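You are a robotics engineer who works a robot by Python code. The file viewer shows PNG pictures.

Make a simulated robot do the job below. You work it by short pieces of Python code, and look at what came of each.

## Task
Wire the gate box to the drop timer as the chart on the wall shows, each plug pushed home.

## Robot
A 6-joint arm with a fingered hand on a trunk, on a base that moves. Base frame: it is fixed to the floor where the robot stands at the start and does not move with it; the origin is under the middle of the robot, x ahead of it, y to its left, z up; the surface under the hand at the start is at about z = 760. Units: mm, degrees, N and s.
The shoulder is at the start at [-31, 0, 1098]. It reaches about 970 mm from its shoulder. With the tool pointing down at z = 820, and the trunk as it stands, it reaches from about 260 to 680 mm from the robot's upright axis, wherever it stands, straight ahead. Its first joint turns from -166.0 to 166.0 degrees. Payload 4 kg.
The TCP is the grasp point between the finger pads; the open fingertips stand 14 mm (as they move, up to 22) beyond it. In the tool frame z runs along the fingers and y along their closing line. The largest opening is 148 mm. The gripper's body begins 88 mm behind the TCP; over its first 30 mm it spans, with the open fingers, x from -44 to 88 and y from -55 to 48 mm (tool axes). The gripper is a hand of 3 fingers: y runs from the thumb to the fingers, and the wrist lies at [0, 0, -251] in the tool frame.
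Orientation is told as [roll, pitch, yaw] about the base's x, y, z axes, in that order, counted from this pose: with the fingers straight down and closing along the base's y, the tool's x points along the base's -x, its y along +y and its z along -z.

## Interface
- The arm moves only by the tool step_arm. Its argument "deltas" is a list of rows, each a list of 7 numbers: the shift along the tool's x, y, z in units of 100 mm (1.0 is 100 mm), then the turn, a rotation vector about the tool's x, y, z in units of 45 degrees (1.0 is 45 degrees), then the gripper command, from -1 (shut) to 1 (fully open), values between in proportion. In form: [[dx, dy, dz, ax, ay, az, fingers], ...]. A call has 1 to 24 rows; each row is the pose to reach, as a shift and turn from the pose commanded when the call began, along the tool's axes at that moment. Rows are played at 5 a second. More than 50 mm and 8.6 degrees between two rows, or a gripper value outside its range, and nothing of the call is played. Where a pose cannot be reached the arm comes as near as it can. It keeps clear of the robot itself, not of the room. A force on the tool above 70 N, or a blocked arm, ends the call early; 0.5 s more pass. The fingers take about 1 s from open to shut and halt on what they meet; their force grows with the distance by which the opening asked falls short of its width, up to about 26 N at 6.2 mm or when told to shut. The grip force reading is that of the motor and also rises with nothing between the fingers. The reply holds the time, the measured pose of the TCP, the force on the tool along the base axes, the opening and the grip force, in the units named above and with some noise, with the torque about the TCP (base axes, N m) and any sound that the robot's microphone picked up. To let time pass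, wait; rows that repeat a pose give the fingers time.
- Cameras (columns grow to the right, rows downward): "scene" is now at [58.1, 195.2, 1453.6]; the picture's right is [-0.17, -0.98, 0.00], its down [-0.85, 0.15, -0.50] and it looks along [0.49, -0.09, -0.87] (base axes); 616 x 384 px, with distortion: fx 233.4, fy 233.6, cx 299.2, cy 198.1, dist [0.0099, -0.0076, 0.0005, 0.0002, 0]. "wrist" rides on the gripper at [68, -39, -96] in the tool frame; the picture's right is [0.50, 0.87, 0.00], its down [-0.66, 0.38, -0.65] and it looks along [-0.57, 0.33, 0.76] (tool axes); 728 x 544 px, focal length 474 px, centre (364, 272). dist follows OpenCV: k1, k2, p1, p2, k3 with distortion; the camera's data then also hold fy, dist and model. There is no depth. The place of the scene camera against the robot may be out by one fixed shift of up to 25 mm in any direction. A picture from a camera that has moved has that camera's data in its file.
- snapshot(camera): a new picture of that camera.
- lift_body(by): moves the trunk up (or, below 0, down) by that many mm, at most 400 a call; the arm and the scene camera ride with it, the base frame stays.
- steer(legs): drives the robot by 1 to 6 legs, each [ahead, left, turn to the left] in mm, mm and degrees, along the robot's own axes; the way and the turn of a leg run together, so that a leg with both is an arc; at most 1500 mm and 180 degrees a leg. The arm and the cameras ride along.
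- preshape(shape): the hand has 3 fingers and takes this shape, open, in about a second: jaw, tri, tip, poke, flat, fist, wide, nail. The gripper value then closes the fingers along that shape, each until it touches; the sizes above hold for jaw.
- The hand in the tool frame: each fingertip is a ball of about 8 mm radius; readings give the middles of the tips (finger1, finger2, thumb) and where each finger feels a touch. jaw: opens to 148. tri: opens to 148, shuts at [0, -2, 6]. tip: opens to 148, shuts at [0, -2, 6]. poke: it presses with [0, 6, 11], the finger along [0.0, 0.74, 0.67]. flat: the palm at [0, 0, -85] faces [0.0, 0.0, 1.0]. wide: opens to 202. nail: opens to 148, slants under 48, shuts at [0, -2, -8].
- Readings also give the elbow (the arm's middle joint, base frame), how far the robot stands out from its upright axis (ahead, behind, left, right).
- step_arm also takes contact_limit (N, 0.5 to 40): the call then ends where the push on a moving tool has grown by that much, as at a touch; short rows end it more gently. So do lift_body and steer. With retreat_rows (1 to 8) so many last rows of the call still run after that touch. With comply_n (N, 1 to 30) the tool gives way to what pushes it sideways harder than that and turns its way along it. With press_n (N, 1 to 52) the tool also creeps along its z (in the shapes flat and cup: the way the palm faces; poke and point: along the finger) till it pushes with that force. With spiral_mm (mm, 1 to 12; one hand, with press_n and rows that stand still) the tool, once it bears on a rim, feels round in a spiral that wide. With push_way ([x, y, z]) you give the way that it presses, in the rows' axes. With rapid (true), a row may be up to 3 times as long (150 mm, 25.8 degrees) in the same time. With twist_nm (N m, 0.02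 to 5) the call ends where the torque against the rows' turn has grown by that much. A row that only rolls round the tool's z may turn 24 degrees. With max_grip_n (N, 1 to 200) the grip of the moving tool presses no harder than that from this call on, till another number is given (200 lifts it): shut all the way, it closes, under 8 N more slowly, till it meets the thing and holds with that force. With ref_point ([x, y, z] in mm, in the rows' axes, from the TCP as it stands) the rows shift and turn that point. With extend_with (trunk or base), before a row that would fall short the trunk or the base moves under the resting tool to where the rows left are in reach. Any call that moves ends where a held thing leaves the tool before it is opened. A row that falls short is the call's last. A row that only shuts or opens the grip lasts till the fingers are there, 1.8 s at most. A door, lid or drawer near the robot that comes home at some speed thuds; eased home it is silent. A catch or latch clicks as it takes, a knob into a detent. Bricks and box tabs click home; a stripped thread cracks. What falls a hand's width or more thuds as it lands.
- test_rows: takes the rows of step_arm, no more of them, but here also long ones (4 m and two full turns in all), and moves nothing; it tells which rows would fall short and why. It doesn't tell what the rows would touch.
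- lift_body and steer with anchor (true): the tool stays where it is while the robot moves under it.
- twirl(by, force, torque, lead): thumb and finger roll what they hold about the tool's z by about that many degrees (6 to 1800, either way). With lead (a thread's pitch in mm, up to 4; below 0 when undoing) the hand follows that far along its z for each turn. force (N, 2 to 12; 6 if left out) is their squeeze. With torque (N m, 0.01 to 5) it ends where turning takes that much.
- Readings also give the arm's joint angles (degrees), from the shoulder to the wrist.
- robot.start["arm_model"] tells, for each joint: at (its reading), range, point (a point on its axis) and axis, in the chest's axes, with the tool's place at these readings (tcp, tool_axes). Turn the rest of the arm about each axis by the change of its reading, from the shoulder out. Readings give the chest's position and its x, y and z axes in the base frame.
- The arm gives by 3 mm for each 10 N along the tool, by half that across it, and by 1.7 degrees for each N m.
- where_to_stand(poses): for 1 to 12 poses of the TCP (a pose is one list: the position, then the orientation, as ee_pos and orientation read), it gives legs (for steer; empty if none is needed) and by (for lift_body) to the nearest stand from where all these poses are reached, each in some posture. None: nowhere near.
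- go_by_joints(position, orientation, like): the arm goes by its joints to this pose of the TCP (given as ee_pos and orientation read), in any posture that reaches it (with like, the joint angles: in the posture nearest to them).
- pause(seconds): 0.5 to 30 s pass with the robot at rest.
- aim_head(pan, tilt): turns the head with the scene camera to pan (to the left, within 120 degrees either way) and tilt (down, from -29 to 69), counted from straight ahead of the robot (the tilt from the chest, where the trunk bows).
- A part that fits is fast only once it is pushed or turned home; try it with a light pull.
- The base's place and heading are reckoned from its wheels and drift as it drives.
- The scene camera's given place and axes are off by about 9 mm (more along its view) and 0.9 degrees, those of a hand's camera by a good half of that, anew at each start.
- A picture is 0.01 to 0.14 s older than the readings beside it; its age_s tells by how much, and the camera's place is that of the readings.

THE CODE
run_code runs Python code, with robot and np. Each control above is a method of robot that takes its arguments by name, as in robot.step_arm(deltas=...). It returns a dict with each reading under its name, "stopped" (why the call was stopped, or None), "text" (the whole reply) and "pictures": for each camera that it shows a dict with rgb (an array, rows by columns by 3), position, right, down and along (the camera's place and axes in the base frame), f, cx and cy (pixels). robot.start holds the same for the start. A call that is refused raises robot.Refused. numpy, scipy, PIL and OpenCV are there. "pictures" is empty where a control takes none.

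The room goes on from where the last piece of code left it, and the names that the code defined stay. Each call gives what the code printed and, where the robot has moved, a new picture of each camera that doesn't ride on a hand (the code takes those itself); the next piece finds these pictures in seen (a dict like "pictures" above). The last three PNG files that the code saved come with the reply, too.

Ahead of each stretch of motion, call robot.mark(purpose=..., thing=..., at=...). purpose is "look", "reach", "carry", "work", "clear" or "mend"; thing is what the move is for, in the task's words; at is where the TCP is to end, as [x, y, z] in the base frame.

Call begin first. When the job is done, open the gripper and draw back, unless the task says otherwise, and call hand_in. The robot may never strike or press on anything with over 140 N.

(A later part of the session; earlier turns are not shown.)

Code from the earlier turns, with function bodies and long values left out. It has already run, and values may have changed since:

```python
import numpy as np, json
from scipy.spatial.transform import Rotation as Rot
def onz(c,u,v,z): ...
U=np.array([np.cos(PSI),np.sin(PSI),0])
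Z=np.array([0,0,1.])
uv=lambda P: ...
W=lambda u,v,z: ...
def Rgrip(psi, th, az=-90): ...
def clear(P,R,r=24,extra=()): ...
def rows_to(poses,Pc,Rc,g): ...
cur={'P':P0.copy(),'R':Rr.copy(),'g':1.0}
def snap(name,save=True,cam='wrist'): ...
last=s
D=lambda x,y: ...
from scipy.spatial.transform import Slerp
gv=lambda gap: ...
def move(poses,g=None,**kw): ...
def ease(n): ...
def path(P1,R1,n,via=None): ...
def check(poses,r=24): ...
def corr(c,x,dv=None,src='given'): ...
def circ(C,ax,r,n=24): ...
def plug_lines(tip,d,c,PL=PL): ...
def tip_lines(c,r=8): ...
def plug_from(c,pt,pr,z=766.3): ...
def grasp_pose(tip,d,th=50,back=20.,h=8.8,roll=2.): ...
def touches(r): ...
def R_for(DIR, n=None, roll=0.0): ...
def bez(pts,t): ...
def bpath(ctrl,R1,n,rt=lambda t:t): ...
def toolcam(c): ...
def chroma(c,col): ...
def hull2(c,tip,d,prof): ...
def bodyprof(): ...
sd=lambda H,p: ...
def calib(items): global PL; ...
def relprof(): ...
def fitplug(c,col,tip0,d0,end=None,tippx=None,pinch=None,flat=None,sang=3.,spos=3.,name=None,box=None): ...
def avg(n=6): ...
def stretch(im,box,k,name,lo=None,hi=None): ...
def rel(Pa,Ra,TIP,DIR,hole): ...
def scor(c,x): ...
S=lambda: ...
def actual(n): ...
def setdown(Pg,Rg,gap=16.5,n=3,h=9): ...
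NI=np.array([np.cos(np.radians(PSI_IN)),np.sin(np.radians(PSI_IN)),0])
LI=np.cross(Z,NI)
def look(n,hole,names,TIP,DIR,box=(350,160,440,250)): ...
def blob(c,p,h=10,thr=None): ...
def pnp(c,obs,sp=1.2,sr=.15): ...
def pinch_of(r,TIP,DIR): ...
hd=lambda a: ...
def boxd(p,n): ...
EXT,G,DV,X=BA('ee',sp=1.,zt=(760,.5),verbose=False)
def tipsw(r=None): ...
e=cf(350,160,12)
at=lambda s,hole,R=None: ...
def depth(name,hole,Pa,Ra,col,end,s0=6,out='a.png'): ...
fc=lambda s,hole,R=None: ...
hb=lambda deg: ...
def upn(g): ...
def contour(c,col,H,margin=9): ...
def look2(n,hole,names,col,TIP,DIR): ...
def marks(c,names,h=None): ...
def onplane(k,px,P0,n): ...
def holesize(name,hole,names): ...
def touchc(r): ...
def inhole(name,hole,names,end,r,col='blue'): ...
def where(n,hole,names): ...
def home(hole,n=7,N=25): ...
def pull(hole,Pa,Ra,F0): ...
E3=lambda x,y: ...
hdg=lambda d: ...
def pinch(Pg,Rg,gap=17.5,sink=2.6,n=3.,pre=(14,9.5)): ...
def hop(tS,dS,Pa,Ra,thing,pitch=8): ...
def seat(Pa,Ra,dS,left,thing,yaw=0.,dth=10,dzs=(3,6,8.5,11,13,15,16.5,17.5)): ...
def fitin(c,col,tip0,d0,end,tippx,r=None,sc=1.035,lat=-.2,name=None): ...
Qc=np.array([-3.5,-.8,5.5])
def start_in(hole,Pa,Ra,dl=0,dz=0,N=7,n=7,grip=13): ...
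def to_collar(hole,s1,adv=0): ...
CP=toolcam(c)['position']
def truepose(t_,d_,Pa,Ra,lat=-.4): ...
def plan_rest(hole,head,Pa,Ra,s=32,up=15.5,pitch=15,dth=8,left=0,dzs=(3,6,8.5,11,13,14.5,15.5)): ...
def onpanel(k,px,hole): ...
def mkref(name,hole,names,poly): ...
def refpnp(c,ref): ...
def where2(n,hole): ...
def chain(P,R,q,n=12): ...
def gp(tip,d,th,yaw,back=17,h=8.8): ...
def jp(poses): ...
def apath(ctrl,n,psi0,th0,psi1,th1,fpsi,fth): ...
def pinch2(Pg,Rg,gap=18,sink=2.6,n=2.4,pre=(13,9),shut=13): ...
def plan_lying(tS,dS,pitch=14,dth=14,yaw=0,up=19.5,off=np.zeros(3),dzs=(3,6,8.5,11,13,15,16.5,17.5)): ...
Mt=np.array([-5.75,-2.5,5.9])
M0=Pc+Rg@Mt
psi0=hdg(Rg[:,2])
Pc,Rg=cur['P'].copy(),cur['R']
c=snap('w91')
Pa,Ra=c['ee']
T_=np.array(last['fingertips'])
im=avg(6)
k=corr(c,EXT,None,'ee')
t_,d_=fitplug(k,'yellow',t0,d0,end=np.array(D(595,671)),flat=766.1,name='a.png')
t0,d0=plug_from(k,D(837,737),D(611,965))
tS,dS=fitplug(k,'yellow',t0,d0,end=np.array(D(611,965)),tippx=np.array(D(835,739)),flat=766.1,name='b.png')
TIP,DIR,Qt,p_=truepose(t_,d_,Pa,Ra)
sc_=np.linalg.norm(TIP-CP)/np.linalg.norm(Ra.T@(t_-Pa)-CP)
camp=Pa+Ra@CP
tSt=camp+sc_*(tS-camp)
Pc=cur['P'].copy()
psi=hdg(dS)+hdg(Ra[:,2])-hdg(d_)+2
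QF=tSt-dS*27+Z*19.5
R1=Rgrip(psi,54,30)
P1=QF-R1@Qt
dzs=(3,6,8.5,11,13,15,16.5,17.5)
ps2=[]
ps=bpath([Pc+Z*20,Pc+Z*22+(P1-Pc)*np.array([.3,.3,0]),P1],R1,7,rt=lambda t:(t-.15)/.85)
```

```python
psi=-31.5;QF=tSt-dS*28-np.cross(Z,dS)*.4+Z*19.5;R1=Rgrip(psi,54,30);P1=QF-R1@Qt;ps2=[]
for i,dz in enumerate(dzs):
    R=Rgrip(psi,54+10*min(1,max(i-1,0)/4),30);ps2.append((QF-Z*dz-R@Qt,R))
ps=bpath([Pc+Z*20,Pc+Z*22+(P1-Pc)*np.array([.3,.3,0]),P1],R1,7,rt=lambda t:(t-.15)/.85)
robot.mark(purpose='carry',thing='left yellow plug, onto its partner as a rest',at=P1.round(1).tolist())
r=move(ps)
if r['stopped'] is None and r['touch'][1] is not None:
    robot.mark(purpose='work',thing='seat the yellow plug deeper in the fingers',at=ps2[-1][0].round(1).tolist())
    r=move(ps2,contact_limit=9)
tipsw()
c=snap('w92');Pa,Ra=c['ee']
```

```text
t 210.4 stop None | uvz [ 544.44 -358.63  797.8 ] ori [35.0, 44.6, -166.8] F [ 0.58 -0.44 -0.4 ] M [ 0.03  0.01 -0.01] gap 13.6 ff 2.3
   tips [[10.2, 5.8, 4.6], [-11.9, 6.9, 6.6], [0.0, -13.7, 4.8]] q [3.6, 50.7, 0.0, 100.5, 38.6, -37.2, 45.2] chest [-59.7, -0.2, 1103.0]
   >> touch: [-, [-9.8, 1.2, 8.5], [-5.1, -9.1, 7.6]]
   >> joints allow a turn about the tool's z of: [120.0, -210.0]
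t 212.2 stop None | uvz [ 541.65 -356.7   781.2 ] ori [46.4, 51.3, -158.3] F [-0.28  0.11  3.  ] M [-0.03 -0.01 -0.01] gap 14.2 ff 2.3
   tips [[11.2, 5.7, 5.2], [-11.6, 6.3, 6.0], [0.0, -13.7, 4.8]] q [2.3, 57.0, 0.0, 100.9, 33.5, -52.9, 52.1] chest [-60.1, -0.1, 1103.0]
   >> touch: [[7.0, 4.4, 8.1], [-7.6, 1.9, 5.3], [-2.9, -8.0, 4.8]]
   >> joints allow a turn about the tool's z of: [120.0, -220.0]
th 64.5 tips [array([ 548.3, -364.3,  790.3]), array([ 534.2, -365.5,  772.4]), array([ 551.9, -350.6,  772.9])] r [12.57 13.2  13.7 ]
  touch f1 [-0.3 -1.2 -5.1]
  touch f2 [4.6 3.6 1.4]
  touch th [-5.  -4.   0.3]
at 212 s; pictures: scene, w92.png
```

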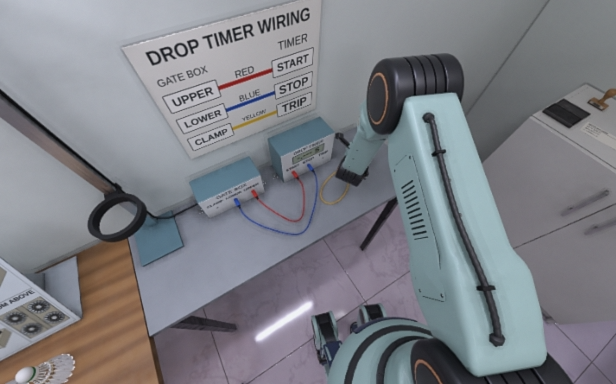

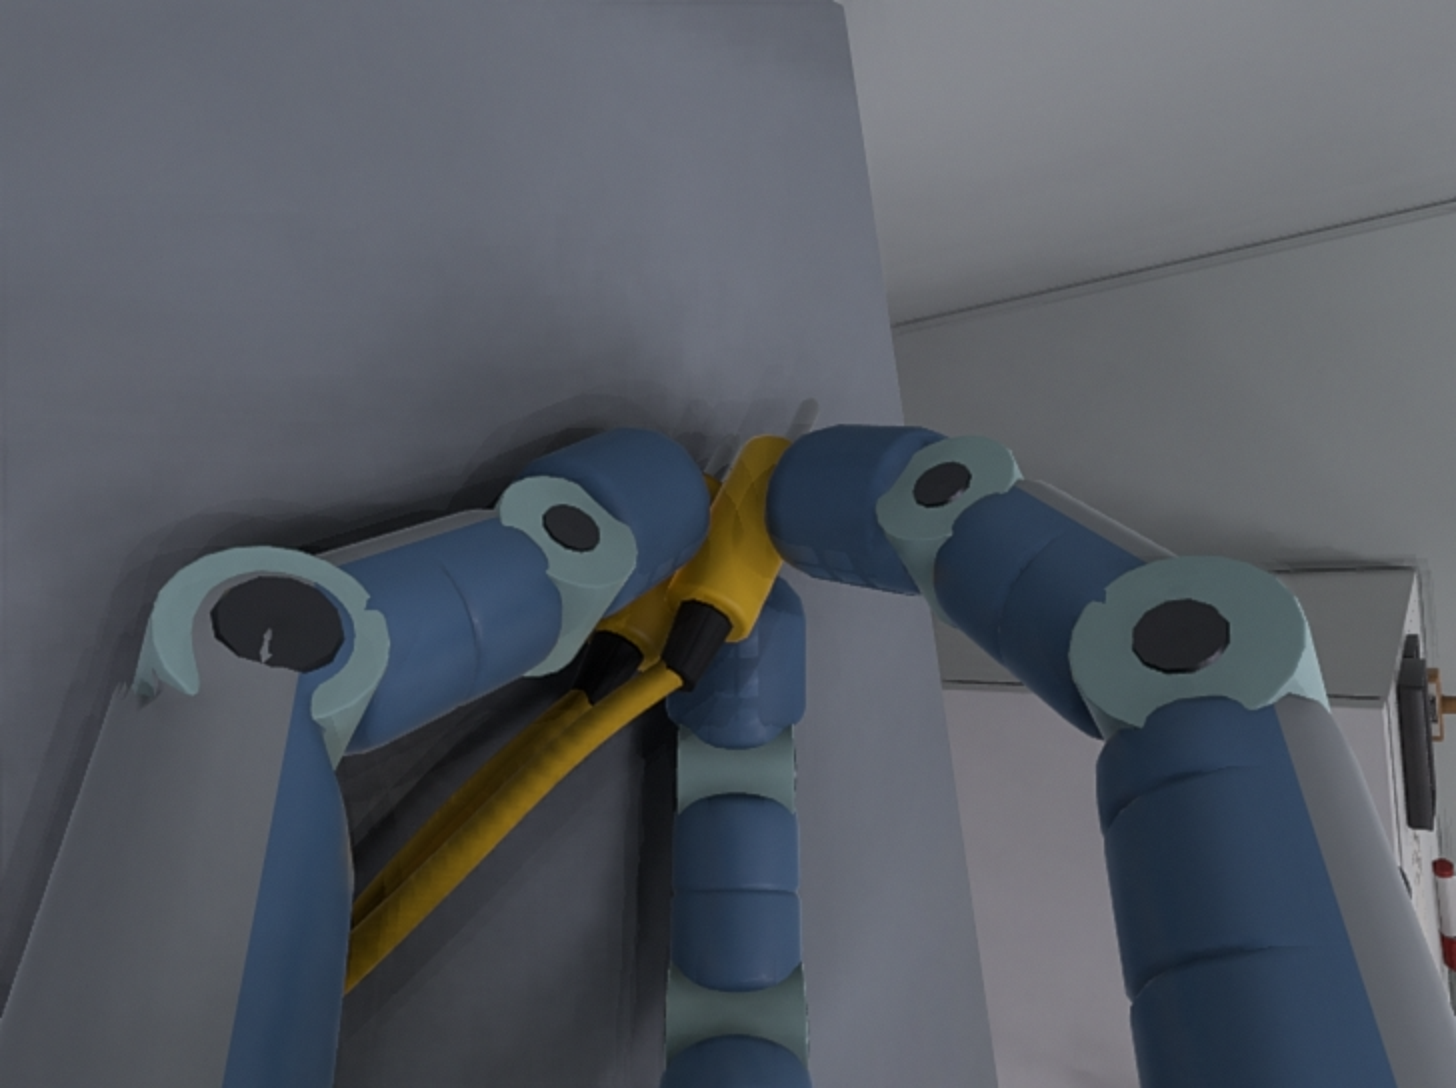

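```python
cur.update(P=Pa-Z*.5,R=Ra);Pc=cur['P'].copy()
R1=Rgrip(22.95,68,30);P1=X['clamp']-NI*52-R1@Qc+Z*2
ctrl=[Pc+Z*75-U*15,W(455,-310,865),W(440,-50,845),W(455,195,860),P1+Z*25-NI*12,P1]
ps=apath(ctrl,22,hdg(Ra[:,2]),64.5,22.95,68,lambda t:(t-.08)/.85,lambda t:(t-.6)/.4)
check(ps,13);Q=jp(ps)
for (P,R),q in zip(ps,Q): cl=clear(P,R,13);print(uv(P).round(),q.round(),cl['timer'],cl['gate'],cl['ring'],cl['table'])
print(robot.test_rows(deltas=rows_to(ps,cur['P'],cur['R'],-1))['text'])
```

```text
clear {'gate': 37, 'timer': 5, 'wall': 76, 'ring': 87, 'post': 190, 'table': 14} step [57.3  5.5] q min [-50.64  41.9    0.   102.84  27.11 -76.73  52.26] max [  2.38  55.81   0.   140.19  33.39 -53.02  62.12]
[ 539. -356.  792.] [  2.  55.   0. 103.  33. -53.  52.] 9 211 460 14
[ 534. -354.  804.] [  2.  53.   0. 105.  33. -53.  52.] 7 214 458 25
[ 527. -348.  815.] [  2.  51.   0. 108.  33. -54.  53.] 5 216 453 37
[ 519. -337.  826.] [  2.  49.   0. 111.  33. -55.  53.] 8 218 445 47
[ 509. -320.  834.] [  1.  47.   0. 115.  32. -56.  55.] 22 220 435 56
[ 499. -295.  841.] [ -1.  45.   0. 120.  30. -59.  56.] 38 222 421 63
[ 488. -262.  846.] [ -3.  43.   0. 125.  28. -62.  58.] 49 209 403 68
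[ 479. -220.  850.] [ -7.  42.   0. 130.  27. -66.  59.] 53 180 381 71
[ 471. -171.  851.] [-12.  42.   0. 134.  27. -70.  61.] 62 153 357 73
[ 465. -116.  852.] [-18.  42.   0. 138.  28. -73.  62.] 67 134 332 73
[462. -59. 851.] [-25.  43.   0. 140.  29. -76.  62.] 70 113 288 72
[461.  -2. 849.] [-32.  44.   0. 140.  31. -77.  62.] 73 85 239 71
[462.  50. 847.] [-38.  45.   0. 139.  32. -77.  61.] 97 72 195 68
[465.  96. 844.] [-43.  46.   0. 138.  33. -76.  60.] 129 69 159 65
[469. 134. 839.] [-47.  47.   0. 135.  32. -76.  59.] 157 65 131 61
[474. 162. 835.] [-49.  49.   0. 133.  32. -76.  58.] 180 60 112 56
[479. 183. 829.] [-50.  50.   0. 131.  30. -76.  58.] 194 55 99 51
[484. 196. 824.] [-50.  52.   0. 129.  29. -76.  57.] 201 50 92 45
[488. 203. 818.] [-51.  53.   0. 128.  29. -76.  57.] 204 46 89 39
[492. 207. 812.] [-51.  54.   0. 126.  29. -76.  57.] 206 42 87 34
[495. 208. 808.] [-51.  55.   0. 125.  29. -77.  57.] 205 39 87 29
[497. 208. 803.] [-50.  56.   0. 125.  28. -77.  57.] 205 37 88 25
every row is in reach
fingertips at the last pose, as now bent (base frame): [[397.0, 376.0, 813.0], [396.0, 363.0, 794.0], [386.0, 384.0, 795.0]]
at 212 s; pictures: scene
```

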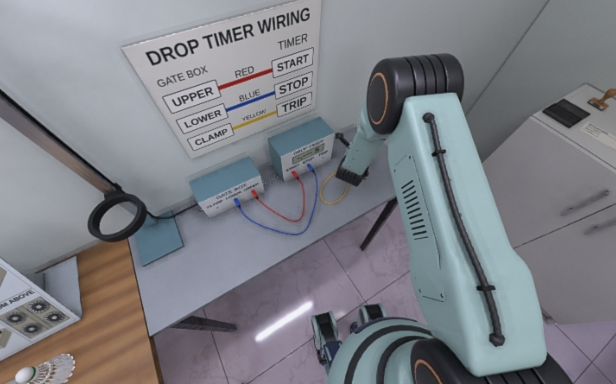

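```python
def tpath(ctrl,n,Rf,a=.25,b=.25):
    ts=np.linspace(0,1,400);Ps=np.array([bez([cur['P']]+ctrl,t) for t in ts]);s=np.r_[0,np.cumsum(np.linalg.norm(np.diff(Ps,axis=0),axis=1))];s/=s[-1]
    x=(np.arange(n)+.6)/(n+.2);v=np.minimum(1,np.minimum(x/a,(1-x)/b));f=np.cumsum(v)/v.sum()
    return [(np.array([np.interp(g_,s,Ps[:,j]) for j in range(3)]),Rf(g_)) for g_ in f]
sm=lambda x:(lambda y:y*y*(3-2*y))(min(max(x,0),1))
psi0=hdg(Ra[:,2]);dR=Rot.from_matrix(Ra@Rgrip(psi0,64.5,30).T).as_rotvec()
Rf=lambda f:Rot.from_rotvec(dR*(1-f)).as_matrix()@Rgrip(psi0+(12-psi0)*(1-(1-min(max((f-.02)/.9,0),1))**2),64.5,30)
Pm=W(458,85,850)
ps=tpath([Pc+Z*65-U*18,W(455,-340,865),W(450,-150,850),Pm],19,Rf,a=.35,b=.2)
check(ps,13);print([clear(P,R,13)['timer'] for P,R in ps]);print([uv(P).round().tolist() for P,R in ps[:6]])
if min(clear(P,R,13)['timer'] for P,R in ps)>=9:
    robot.mark(purpose='carry',thing='left yellow plug, to the CLAMP socket',at=P1.round(1).tolist())
    r=move([(Pc,Ra)]+ps,g=-1,max_grip_n=10);tipsw();c=snap('w93');cs=snap('s93',cam='scene')
```

```text
clear {'gate': 75, 'timer': 9, 'wall': 74, 'ring': 173, 'post': 289, 'table': 5} step [36.   5.2] q min [-41.09  41.37   0.   101.64  -2.4  -80.13  52.33] max [  7.5   56.5    0.   143.99  33.35 -53.12  61.11]
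[9, 9, 11, 20, 39, 64, 68, 65, 67, 71, 74, 75, 76, 76, 80, 95, 111, 121, 125]
[[541.0, -357.0, 784.0], [538.0, -356.0, 792.0], [532.0, -355.0, 804.0], [521.0, -350.0, 819.0], [506.0, -336.0, 834.0], [491.0, -312.0, 844.0]]
t 216.7 stop None | uvz [457.27  84.54 851.1 ] ori [45.6, 51.4, -115.2] F [ 0.47 -0.72  0.  ] M [ 0.01 -0.01 -0.01] gap 12.7 ff 6.6
   tips [[9.1, 5.3, 4.2], [-10.9, 6.9, 6.0], [0.1, -12.0, 5.2]] q [-40.8, 44.0, 0.0, 140.5, 28.6, -76.7, 60.6] chest [-59.7, -0.3, 1103.0]
   >> touch: [[4.7, 3.3, 5.8], [-6.5, 3.0, 4.3], [-0.8, -7.0, 4.4]]
   >> joints allow a turn about the tool's z of: [110.0, -230.0]
th 64.1 tips [array([465.5,  83.2, 858.7]), array([458.3,  72.9, 843. ]), array([461. ,  94.6, 843.6])] r [10.53 12.9  12.  ]
  touch f1 [-0.7 -0.3 -5. ]
  touch f2 [0.2 5.6 2.4]
  touch th [-0.7 -4.7  1.9]
at 217 s; pictures: scene, w93.png, s93.png
```

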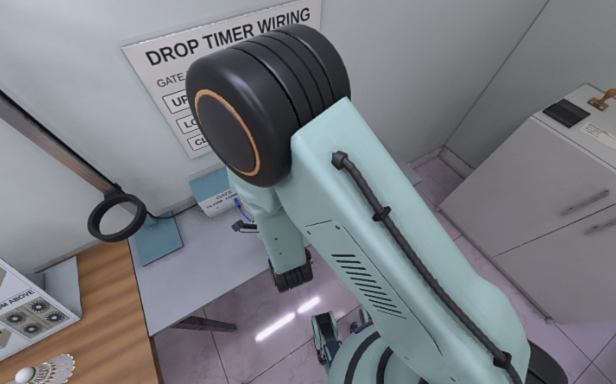

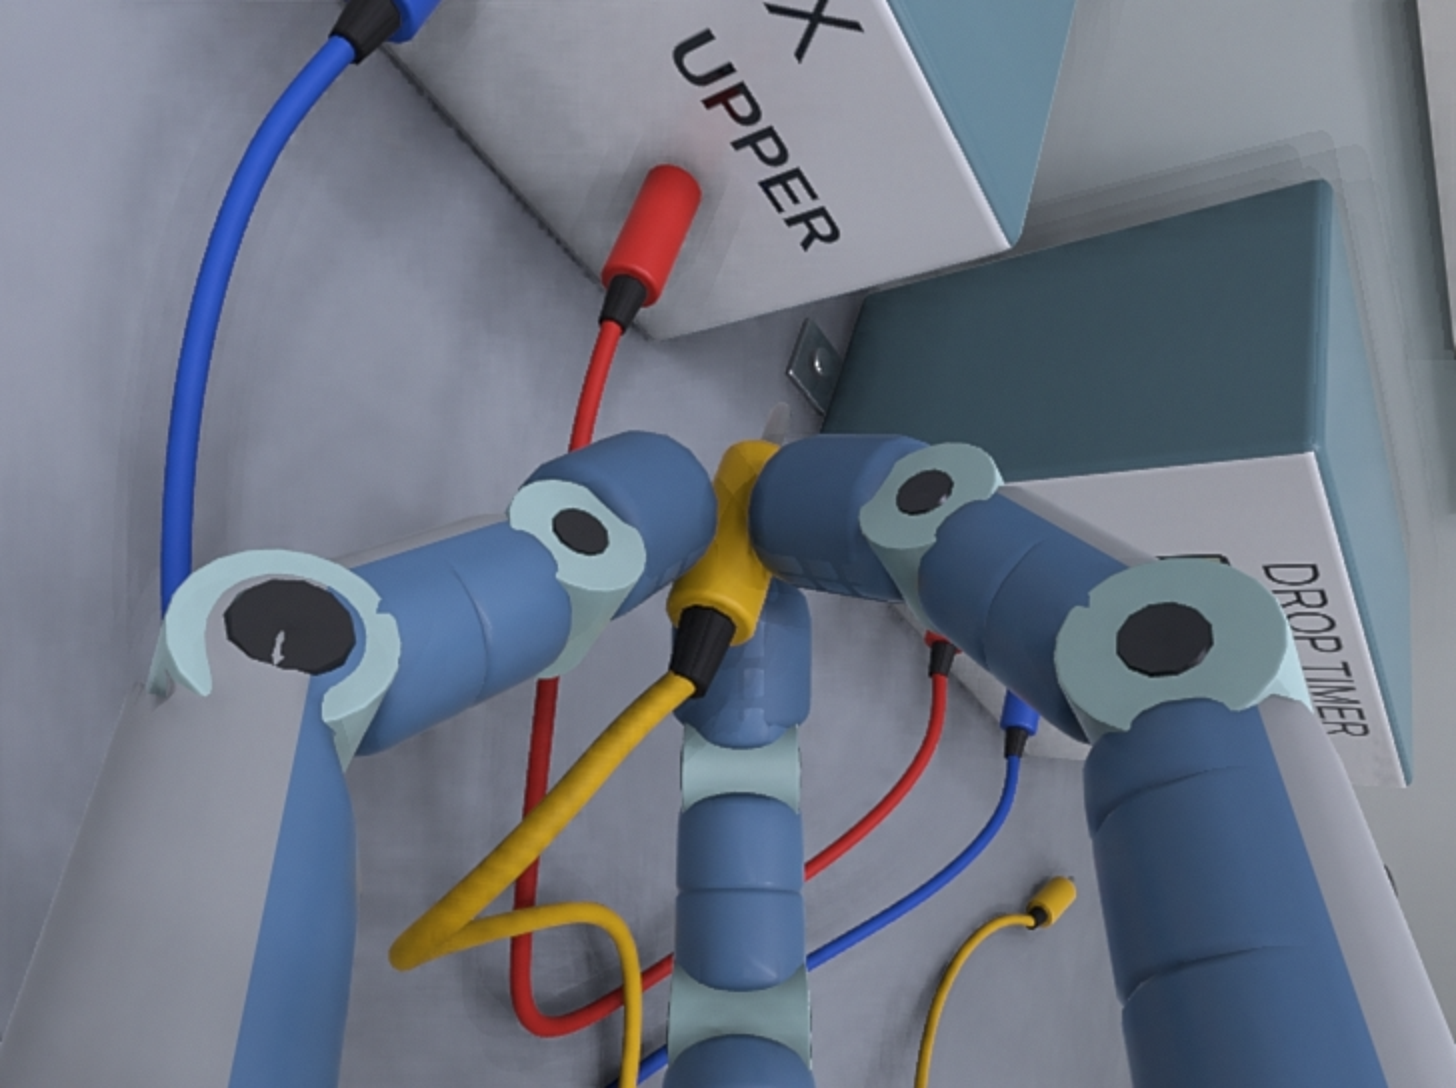

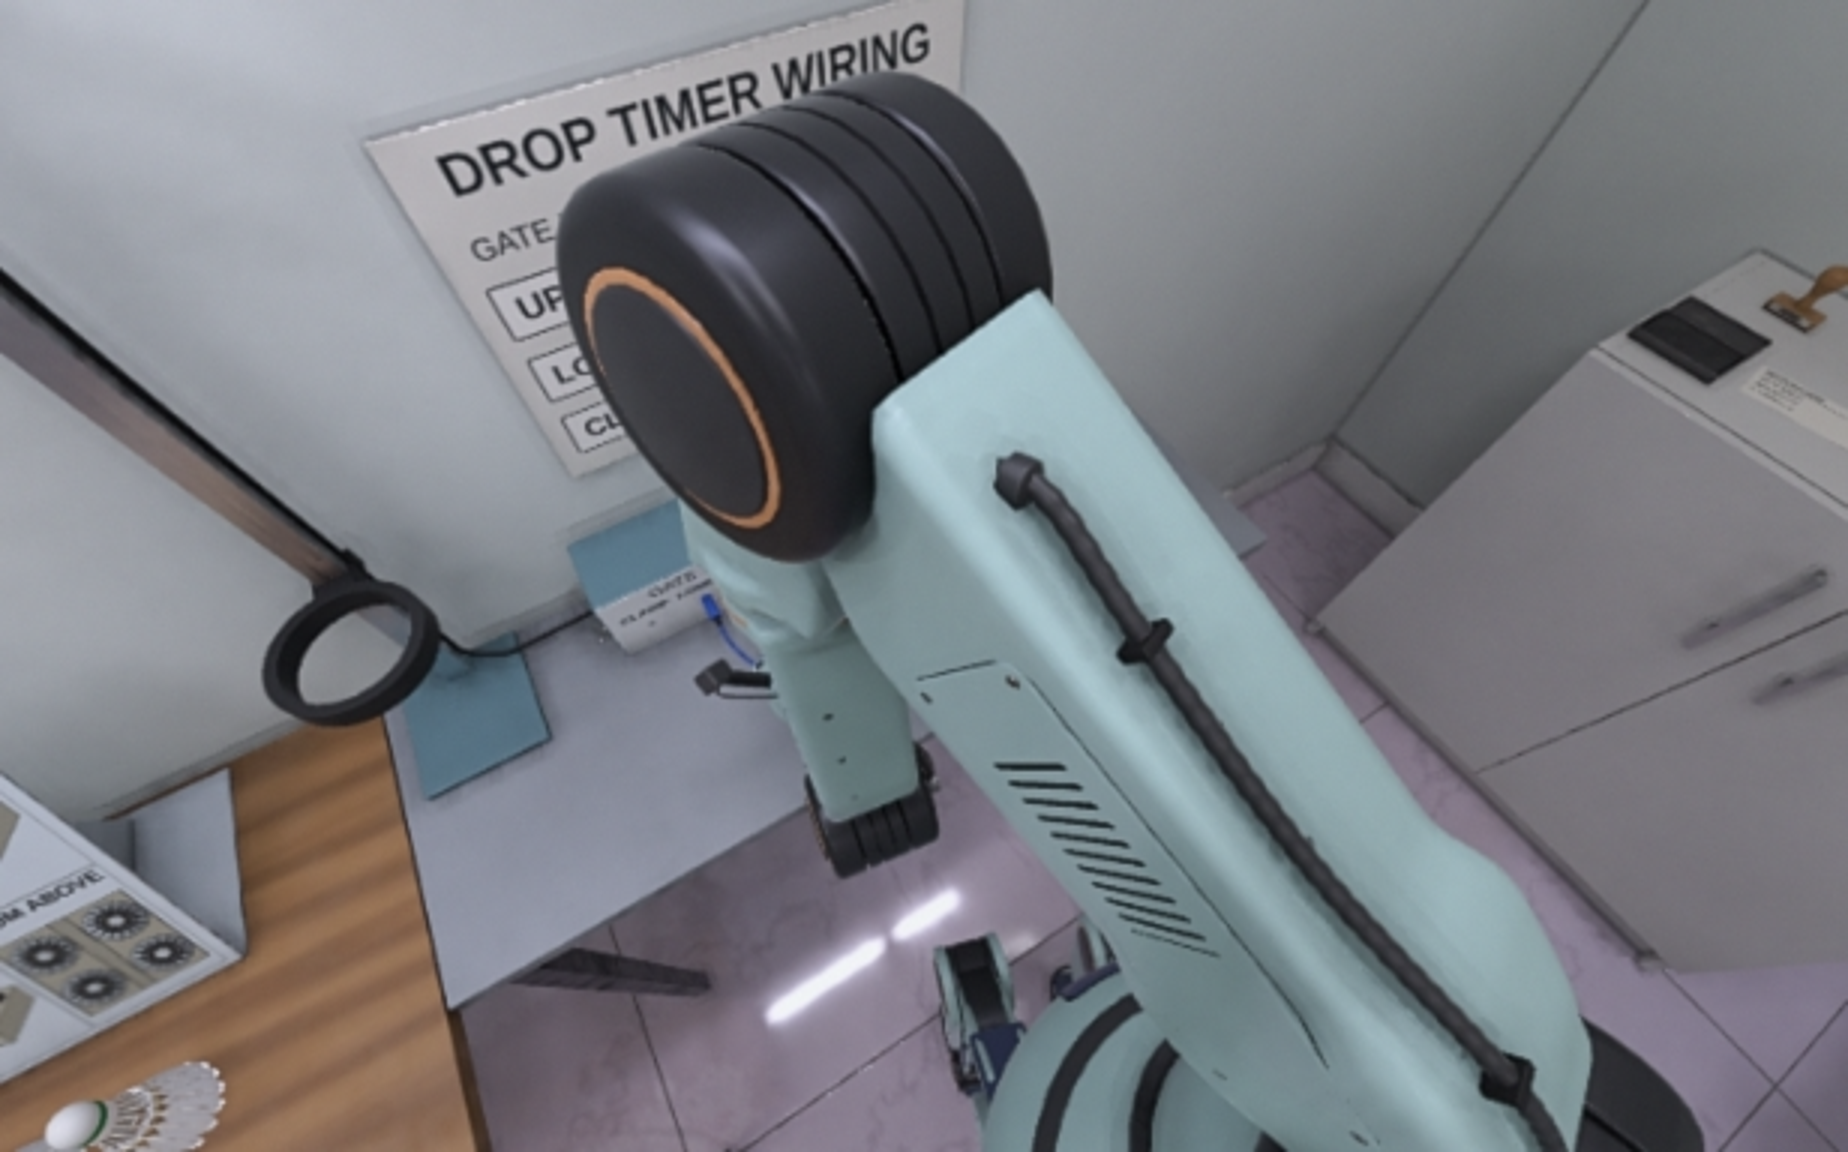

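```python
im=avg(8);c['rgb']=np.clip(im,0,255).astype(np.uint8);Pa,Ra=c['ee'];k=corr(c,EXT,None,'ee')
stretch(im,(350,160,440,250),12,'a.png',30,170)
print('y2 collar',uv(onz(k,*D(1036,917),766)),'front',uv(onz(k,*D(1066,885),766)))
print('cord',[uv(onz(k,*D(*p),762))[:2].round().tolist() for p in[(1000,921),(960,955),(930,1020),(922,1085),(630,1080),(628,950),(590,910)]])
TIP,DIR=fitin(c,'yellow',np.array([8,3.5,35.]),np.array([.35,.2,.91]),np.array(D(690,682)),np.array(D(782,408)),sc=1.03,lat=-.44,name='b.png')
Ri=R_for(DIR,upn(0));print('th',np.degrees(np.arccos(-Ri[2,2])),'psi',hdg(Ri[:,2]),clear(at(8,'clamp'),Ri,12))
```

```text
y2 collar [ 490.67 -243.11  766.  ] front [ 512.75 -271.65  766.  ]
cord [[481.0, -217.0], [461.0, -187.0], [435.0, -173.0], [415.0, -177.0], [393.0, -28.0], [418.0, -13.0], [423.0, 3.0]]
fit n 153 rms 0.53 mean 0.04 dx [ 1.4   1.16 -1.11  3.78 -4.55]
scale 1.021 LAT -0.67 E -2.65 pinch 33.7 TIP [ 5.83  3.53 37.74] DIR [0.28 0.14 0.95] tc [-1.   -0.3   4.83]
th 71.89682486606011 psi 19.5 {'gate': 12, 'timer': 198, 'wall': 102, 'ring': 78, 'post': 176, 'table': 21}
at 217 s; pictures: a.png, b.png
```

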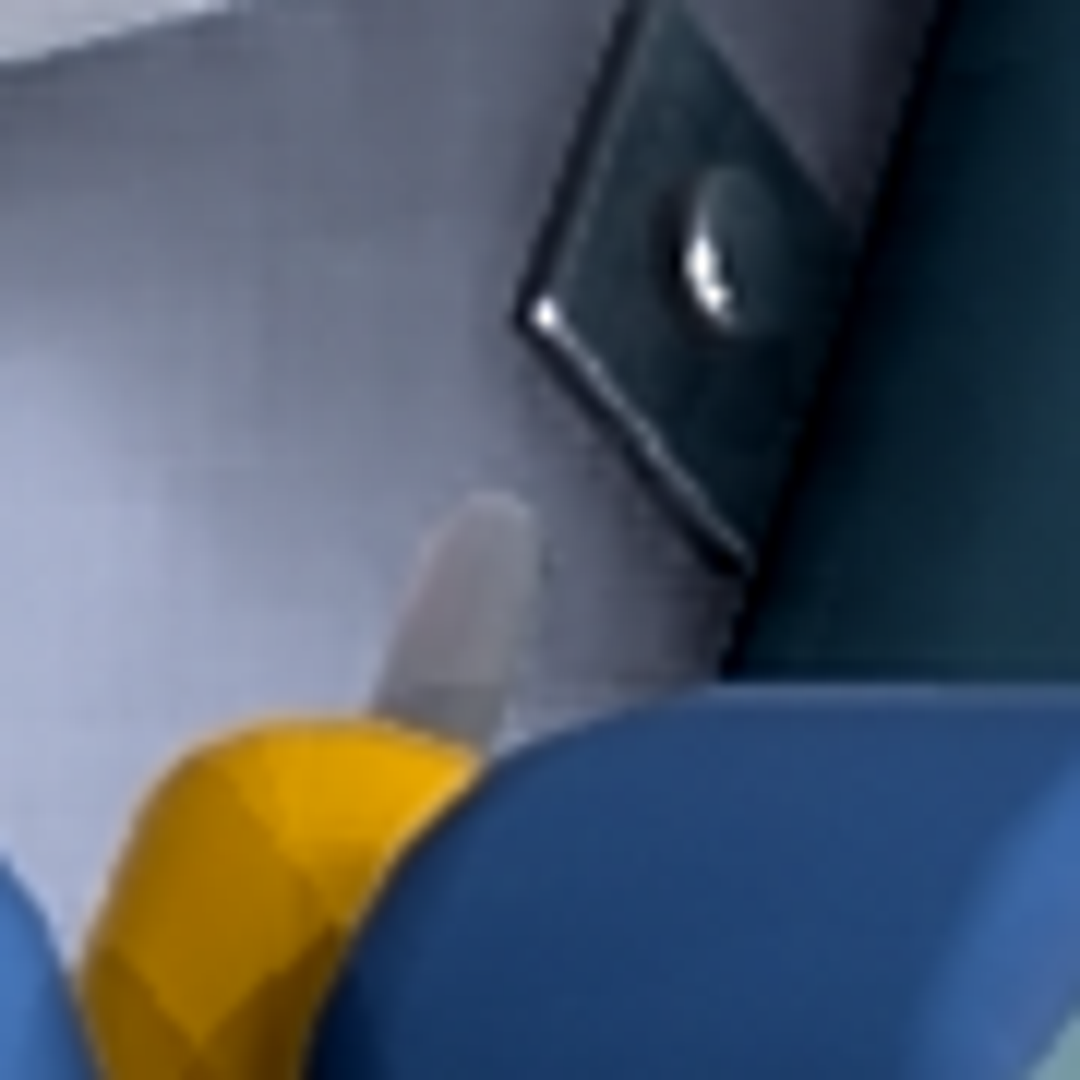

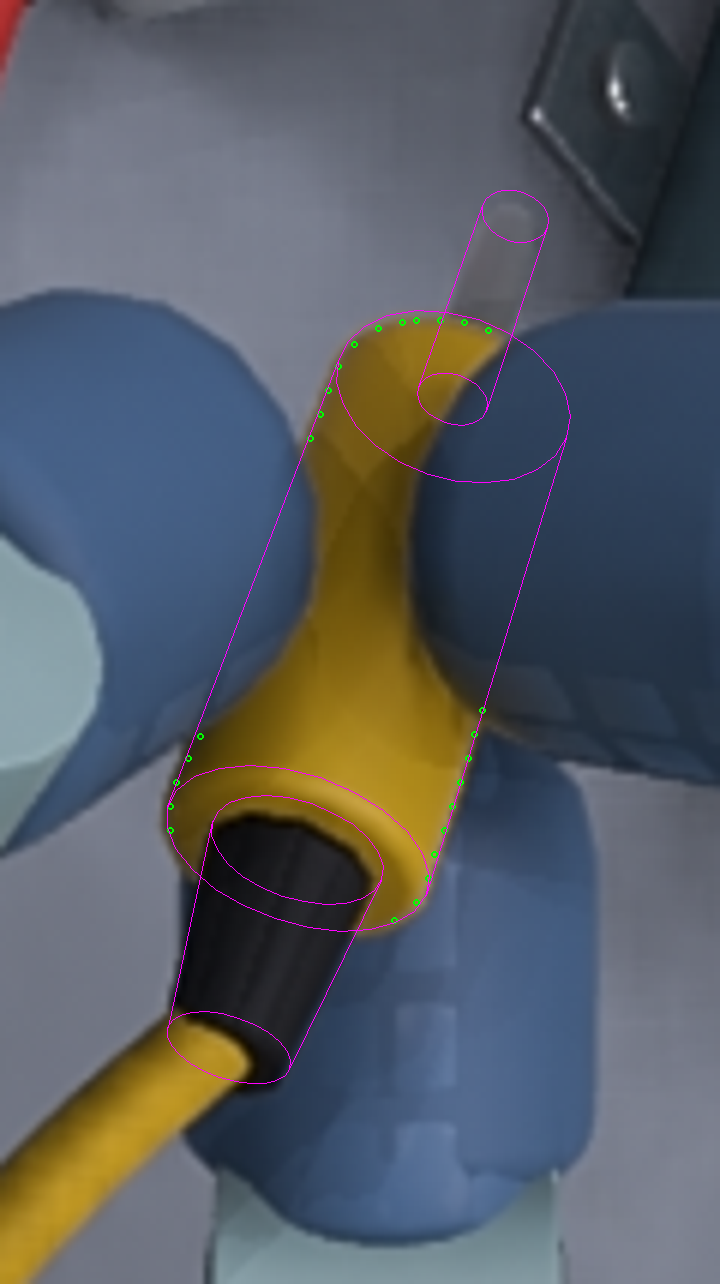

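```python
cur.update(P=Pa,R=Ra);P1=at(-12,'clamp');sl=Slerp([0,1],Rot.from_matrix([Ra,Ri]))
ps=tpath([W(460,170,852),P1-NI*22+Z*25+LI*3,P1],11,lambda f:sl(sm(f)).as_matrix(),a=.3,b=.55)
check(ps,13);print([uv(P).round().tolist() for P,R in ps])
robot.mark(purpose='carry',thing='left yellow plug, to the CLAMP socket',at=P1.round(1).tolist())
r=move(ps,max_grip_n=10);tipsw()
c=snap('w94');im=avg(8);stretch(im,(350,160,440,250),12,'a.png',30,170)
m=marks(c,['clamp']);Pa,Ra=pnp(c,m);rel(Pa,Ra,TIP,DIR,'clamp')
```

```text
clear {'gate': 32, 'timer': 128, 'wall': 122, 'ring': 86, 'post': 187, 'table': 21} step [24.1  2.5] q min [-53.    44.02   0.   121.51  29.61 -81.11  56.83] max [-41.71  58.98   0.   140.28  35.33 -76.28  60.56]
[[457.0, 89.0, 851.0], [458.0, 100.0, 851.0], [460.0, 119.0, 850.0], [463.0, 143.0, 847.0], [468.0, 166.0, 841.0], [475.0, 185.0, 833.0], [483.0, 198.0, 824.0], [491.0, 206.0, 815.0], [497.0, 208.0, 808.0], [501.0, 209.0, 803.0], [503.0, 208.0, 801.0]]
t 219.3 stop None | uvz [501.95 208.46 801.8 ] ori [57.6, 54.9, -98.0] F [ 0.49 -0.4  -0.9 ] M [-0.02 -0.02  0.  ] gap 12.1 ff 6.9
   tips [[9.1, 5.3, 4.2], [-10.9, 6.9, 6.0], [0.1, -12.0, 5.2]] q [-51.8, 59.2, 0.0, 121.3, 32.9, -80.9, 56.6] chest [-59.7, -0.2, 1103.0]
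   >> touch: [[4.5, 3.0, 5.9], [-7.0, 3.6, 5.2], [-0.4, -7.4, 5.0]]
   >> joints allow a turn about the tool's z of: [110.0, -220.0]
th 72.1 tips [array([509.2, 208.4, 810.5]), array([505.5, 196.9, 794.4]), array([505.3, 218.7, 794.5])] r [10.53 12.9  12.  ]
  touch f1 [ 0.  -0.4 -5.4]
  touch f2 [-0.1  4.8  1.8]
  touch th [ 0.3 -4.2  1.9]
pnp ['clamp'] dx [-0.94  0.36 -2.09 -0.01  0.03  0.01] res px 0.08
tip-hole (along,left,up) [-13.67   0.63  -1.61] yaw 0.0 pitch 0.1
at 219 s; pictures: scene, w94.png, a.png
```

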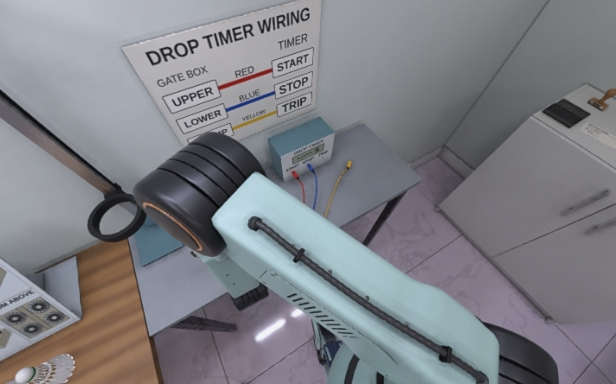

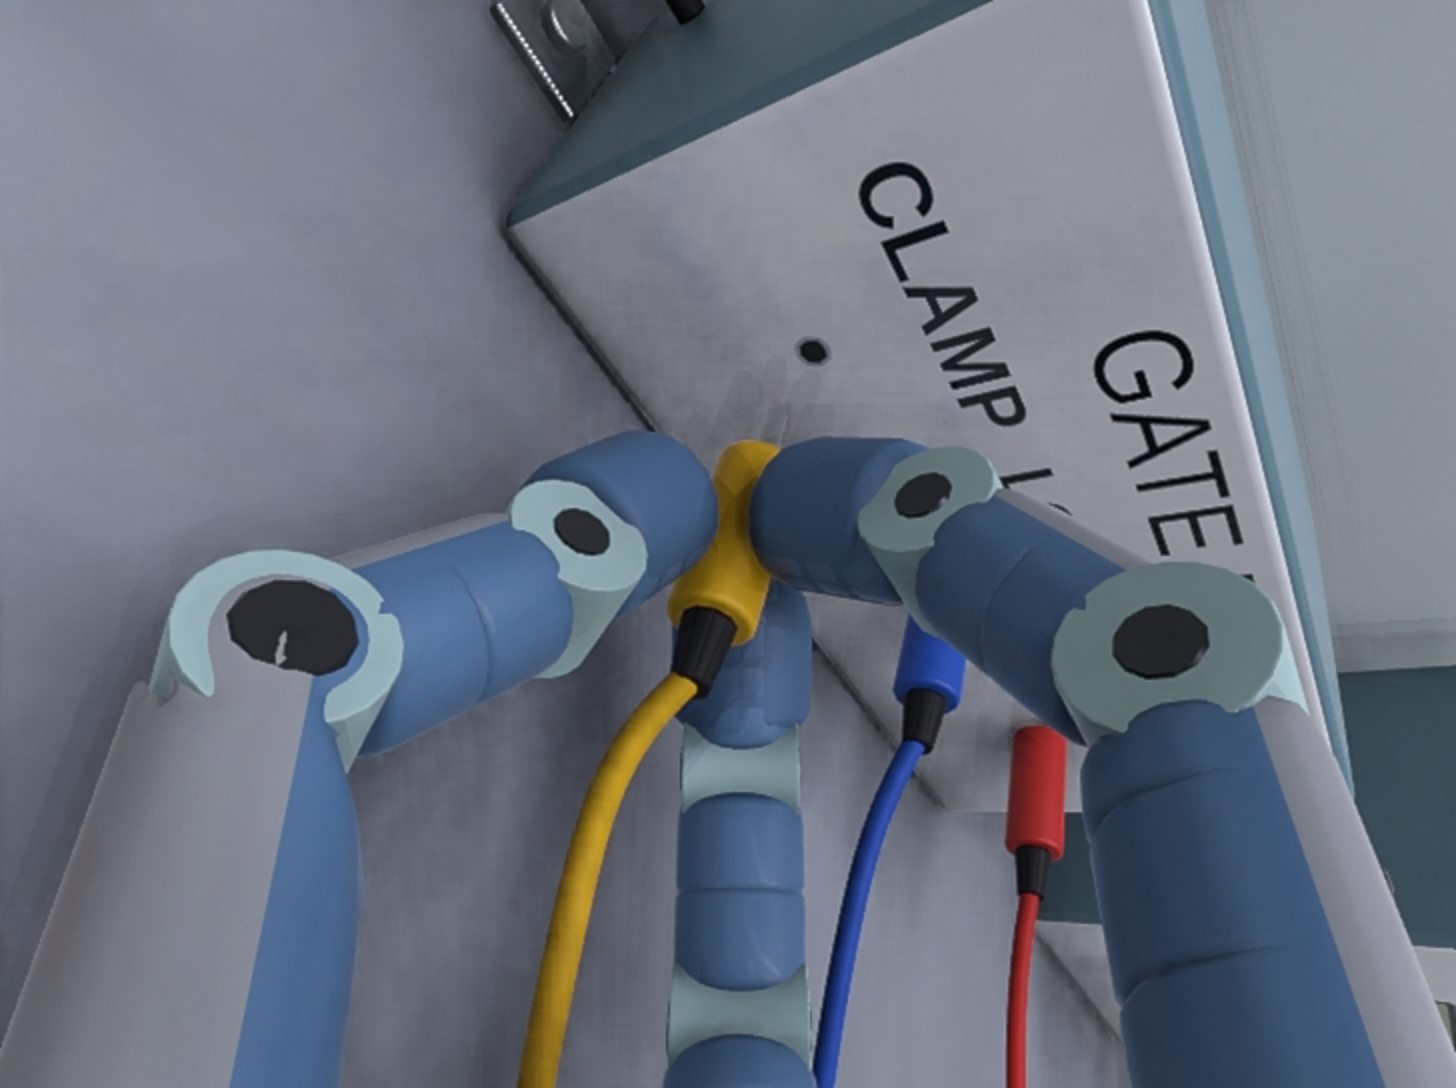

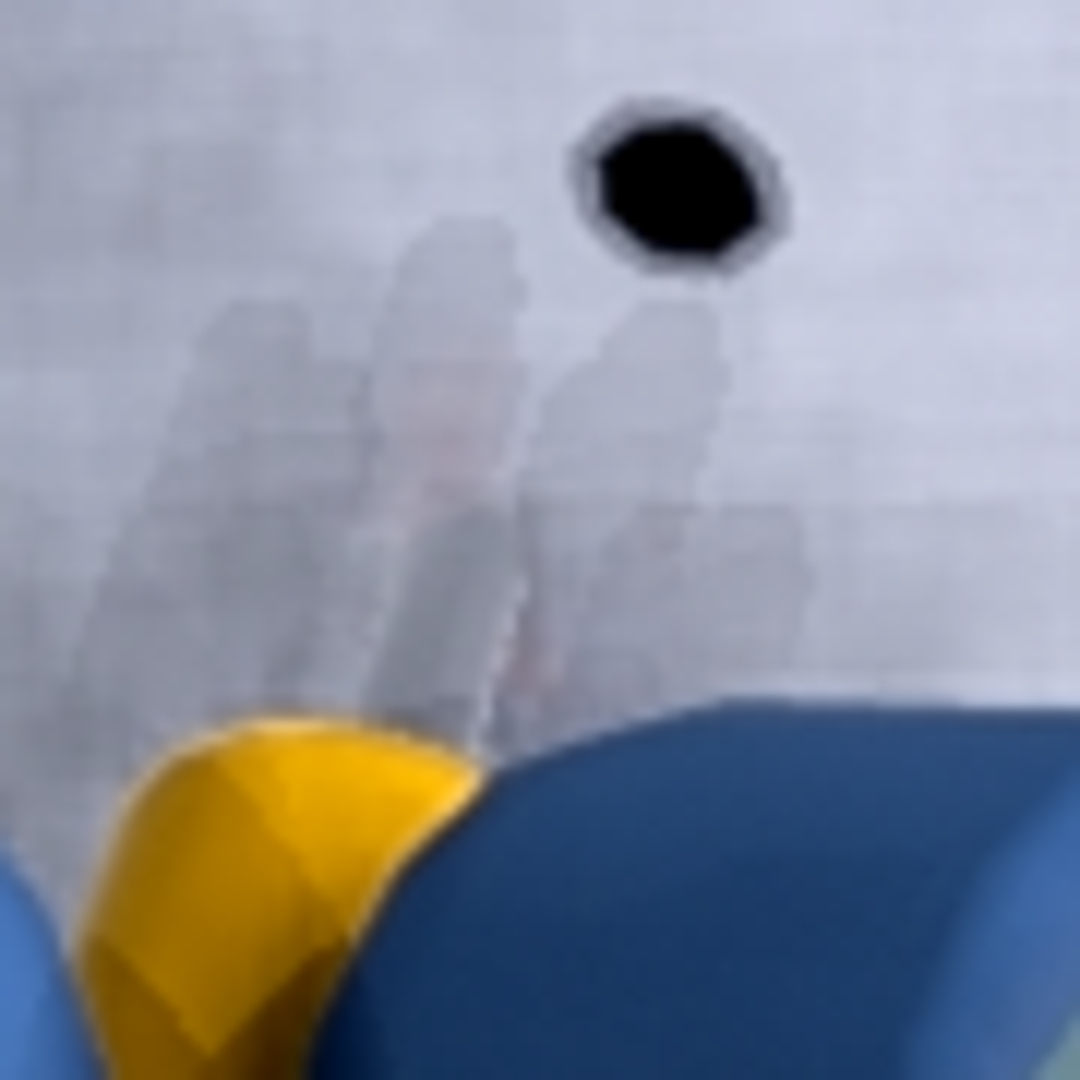

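```python
c['rgb']=np.clip(im,0,255).astype(np.uint8)
TIP,DIR=fitin(c,'yellow',TIP,DIR,np.array(D(690,682)),np.array(e(478,522)),sc=1.03,lat=-.44)
cur.update(P=Pa,R=Ra);Ri=R_for(DIR,upn(0));P1=at(-2.5,'clamp')
robot.mark(purpose='carry',thing='yellow plug, pin to the CLAMP socket',at=P1.round(1).tolist())
r=move(path(P1,Ri,4),max_grip_n=10);tipsw()
Pa,Ra=look2('w95','clamp',['clamp'],'yellow',TIP,DIR)
```

```text
fit n 151 rms 0.44 mean 0.06 dx [ 1.13 -0.91 -2.54  0.85  0.39]
scale 1.021 LAT -0.74 E -2.35 pinch 33.3 TIP [ 5.67  3.05 37.86] DIR [0.28 0.12 0.95] tc [-1.34 -0.39  5.37]
t 220.5 stop None | uvz [514.14 209.25 802.7 ] ori [57.7, 54.8, -98.9] F [0.03 0.63 0.  ] M [-0.02  0.02  0.01] gap 12.0 ff 6.9
   tips [[9.1, 5.3, 4.2], [-10.9, 6.9, 6.0], [0.1, -12.0, 5.2]] q [-51.4, 59.0, 0.0, 119.4, 33.7, -79.2, 55.6] chest [-59.7, -0.2, 1103.0]
   >> touch: [[3.8, 3.1, 5.6], [-6.5, 2.6, 4.7], [-0.5, -7.0, 5.3]]
   >> joints allow a turn about the tool's z of: [110.0, -220.0]
th 72.1 tips [array([521.4, 209. , 811.4]), array([517.5, 197.6, 795.3]), array([517.7, 219.5, 795.3])] r [10.53 12.9  12.  ]
  touch f1 [-0.5 -0.8 -5.8]
  touch f2 [-0.5  6.   1.9]
  touch th [ 0.5 -4.6  1.9]
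pnp ['clamp'] dx [-0.75 -0.23 -1.27 -0.    0.01  0.  ] res px 0.04
tip-hole (along,left,up) [-1.53  0.46 -0.28] yaw -0.1 pitch -0.2
at 221 s; pictures: scene, a.png, c.png
```

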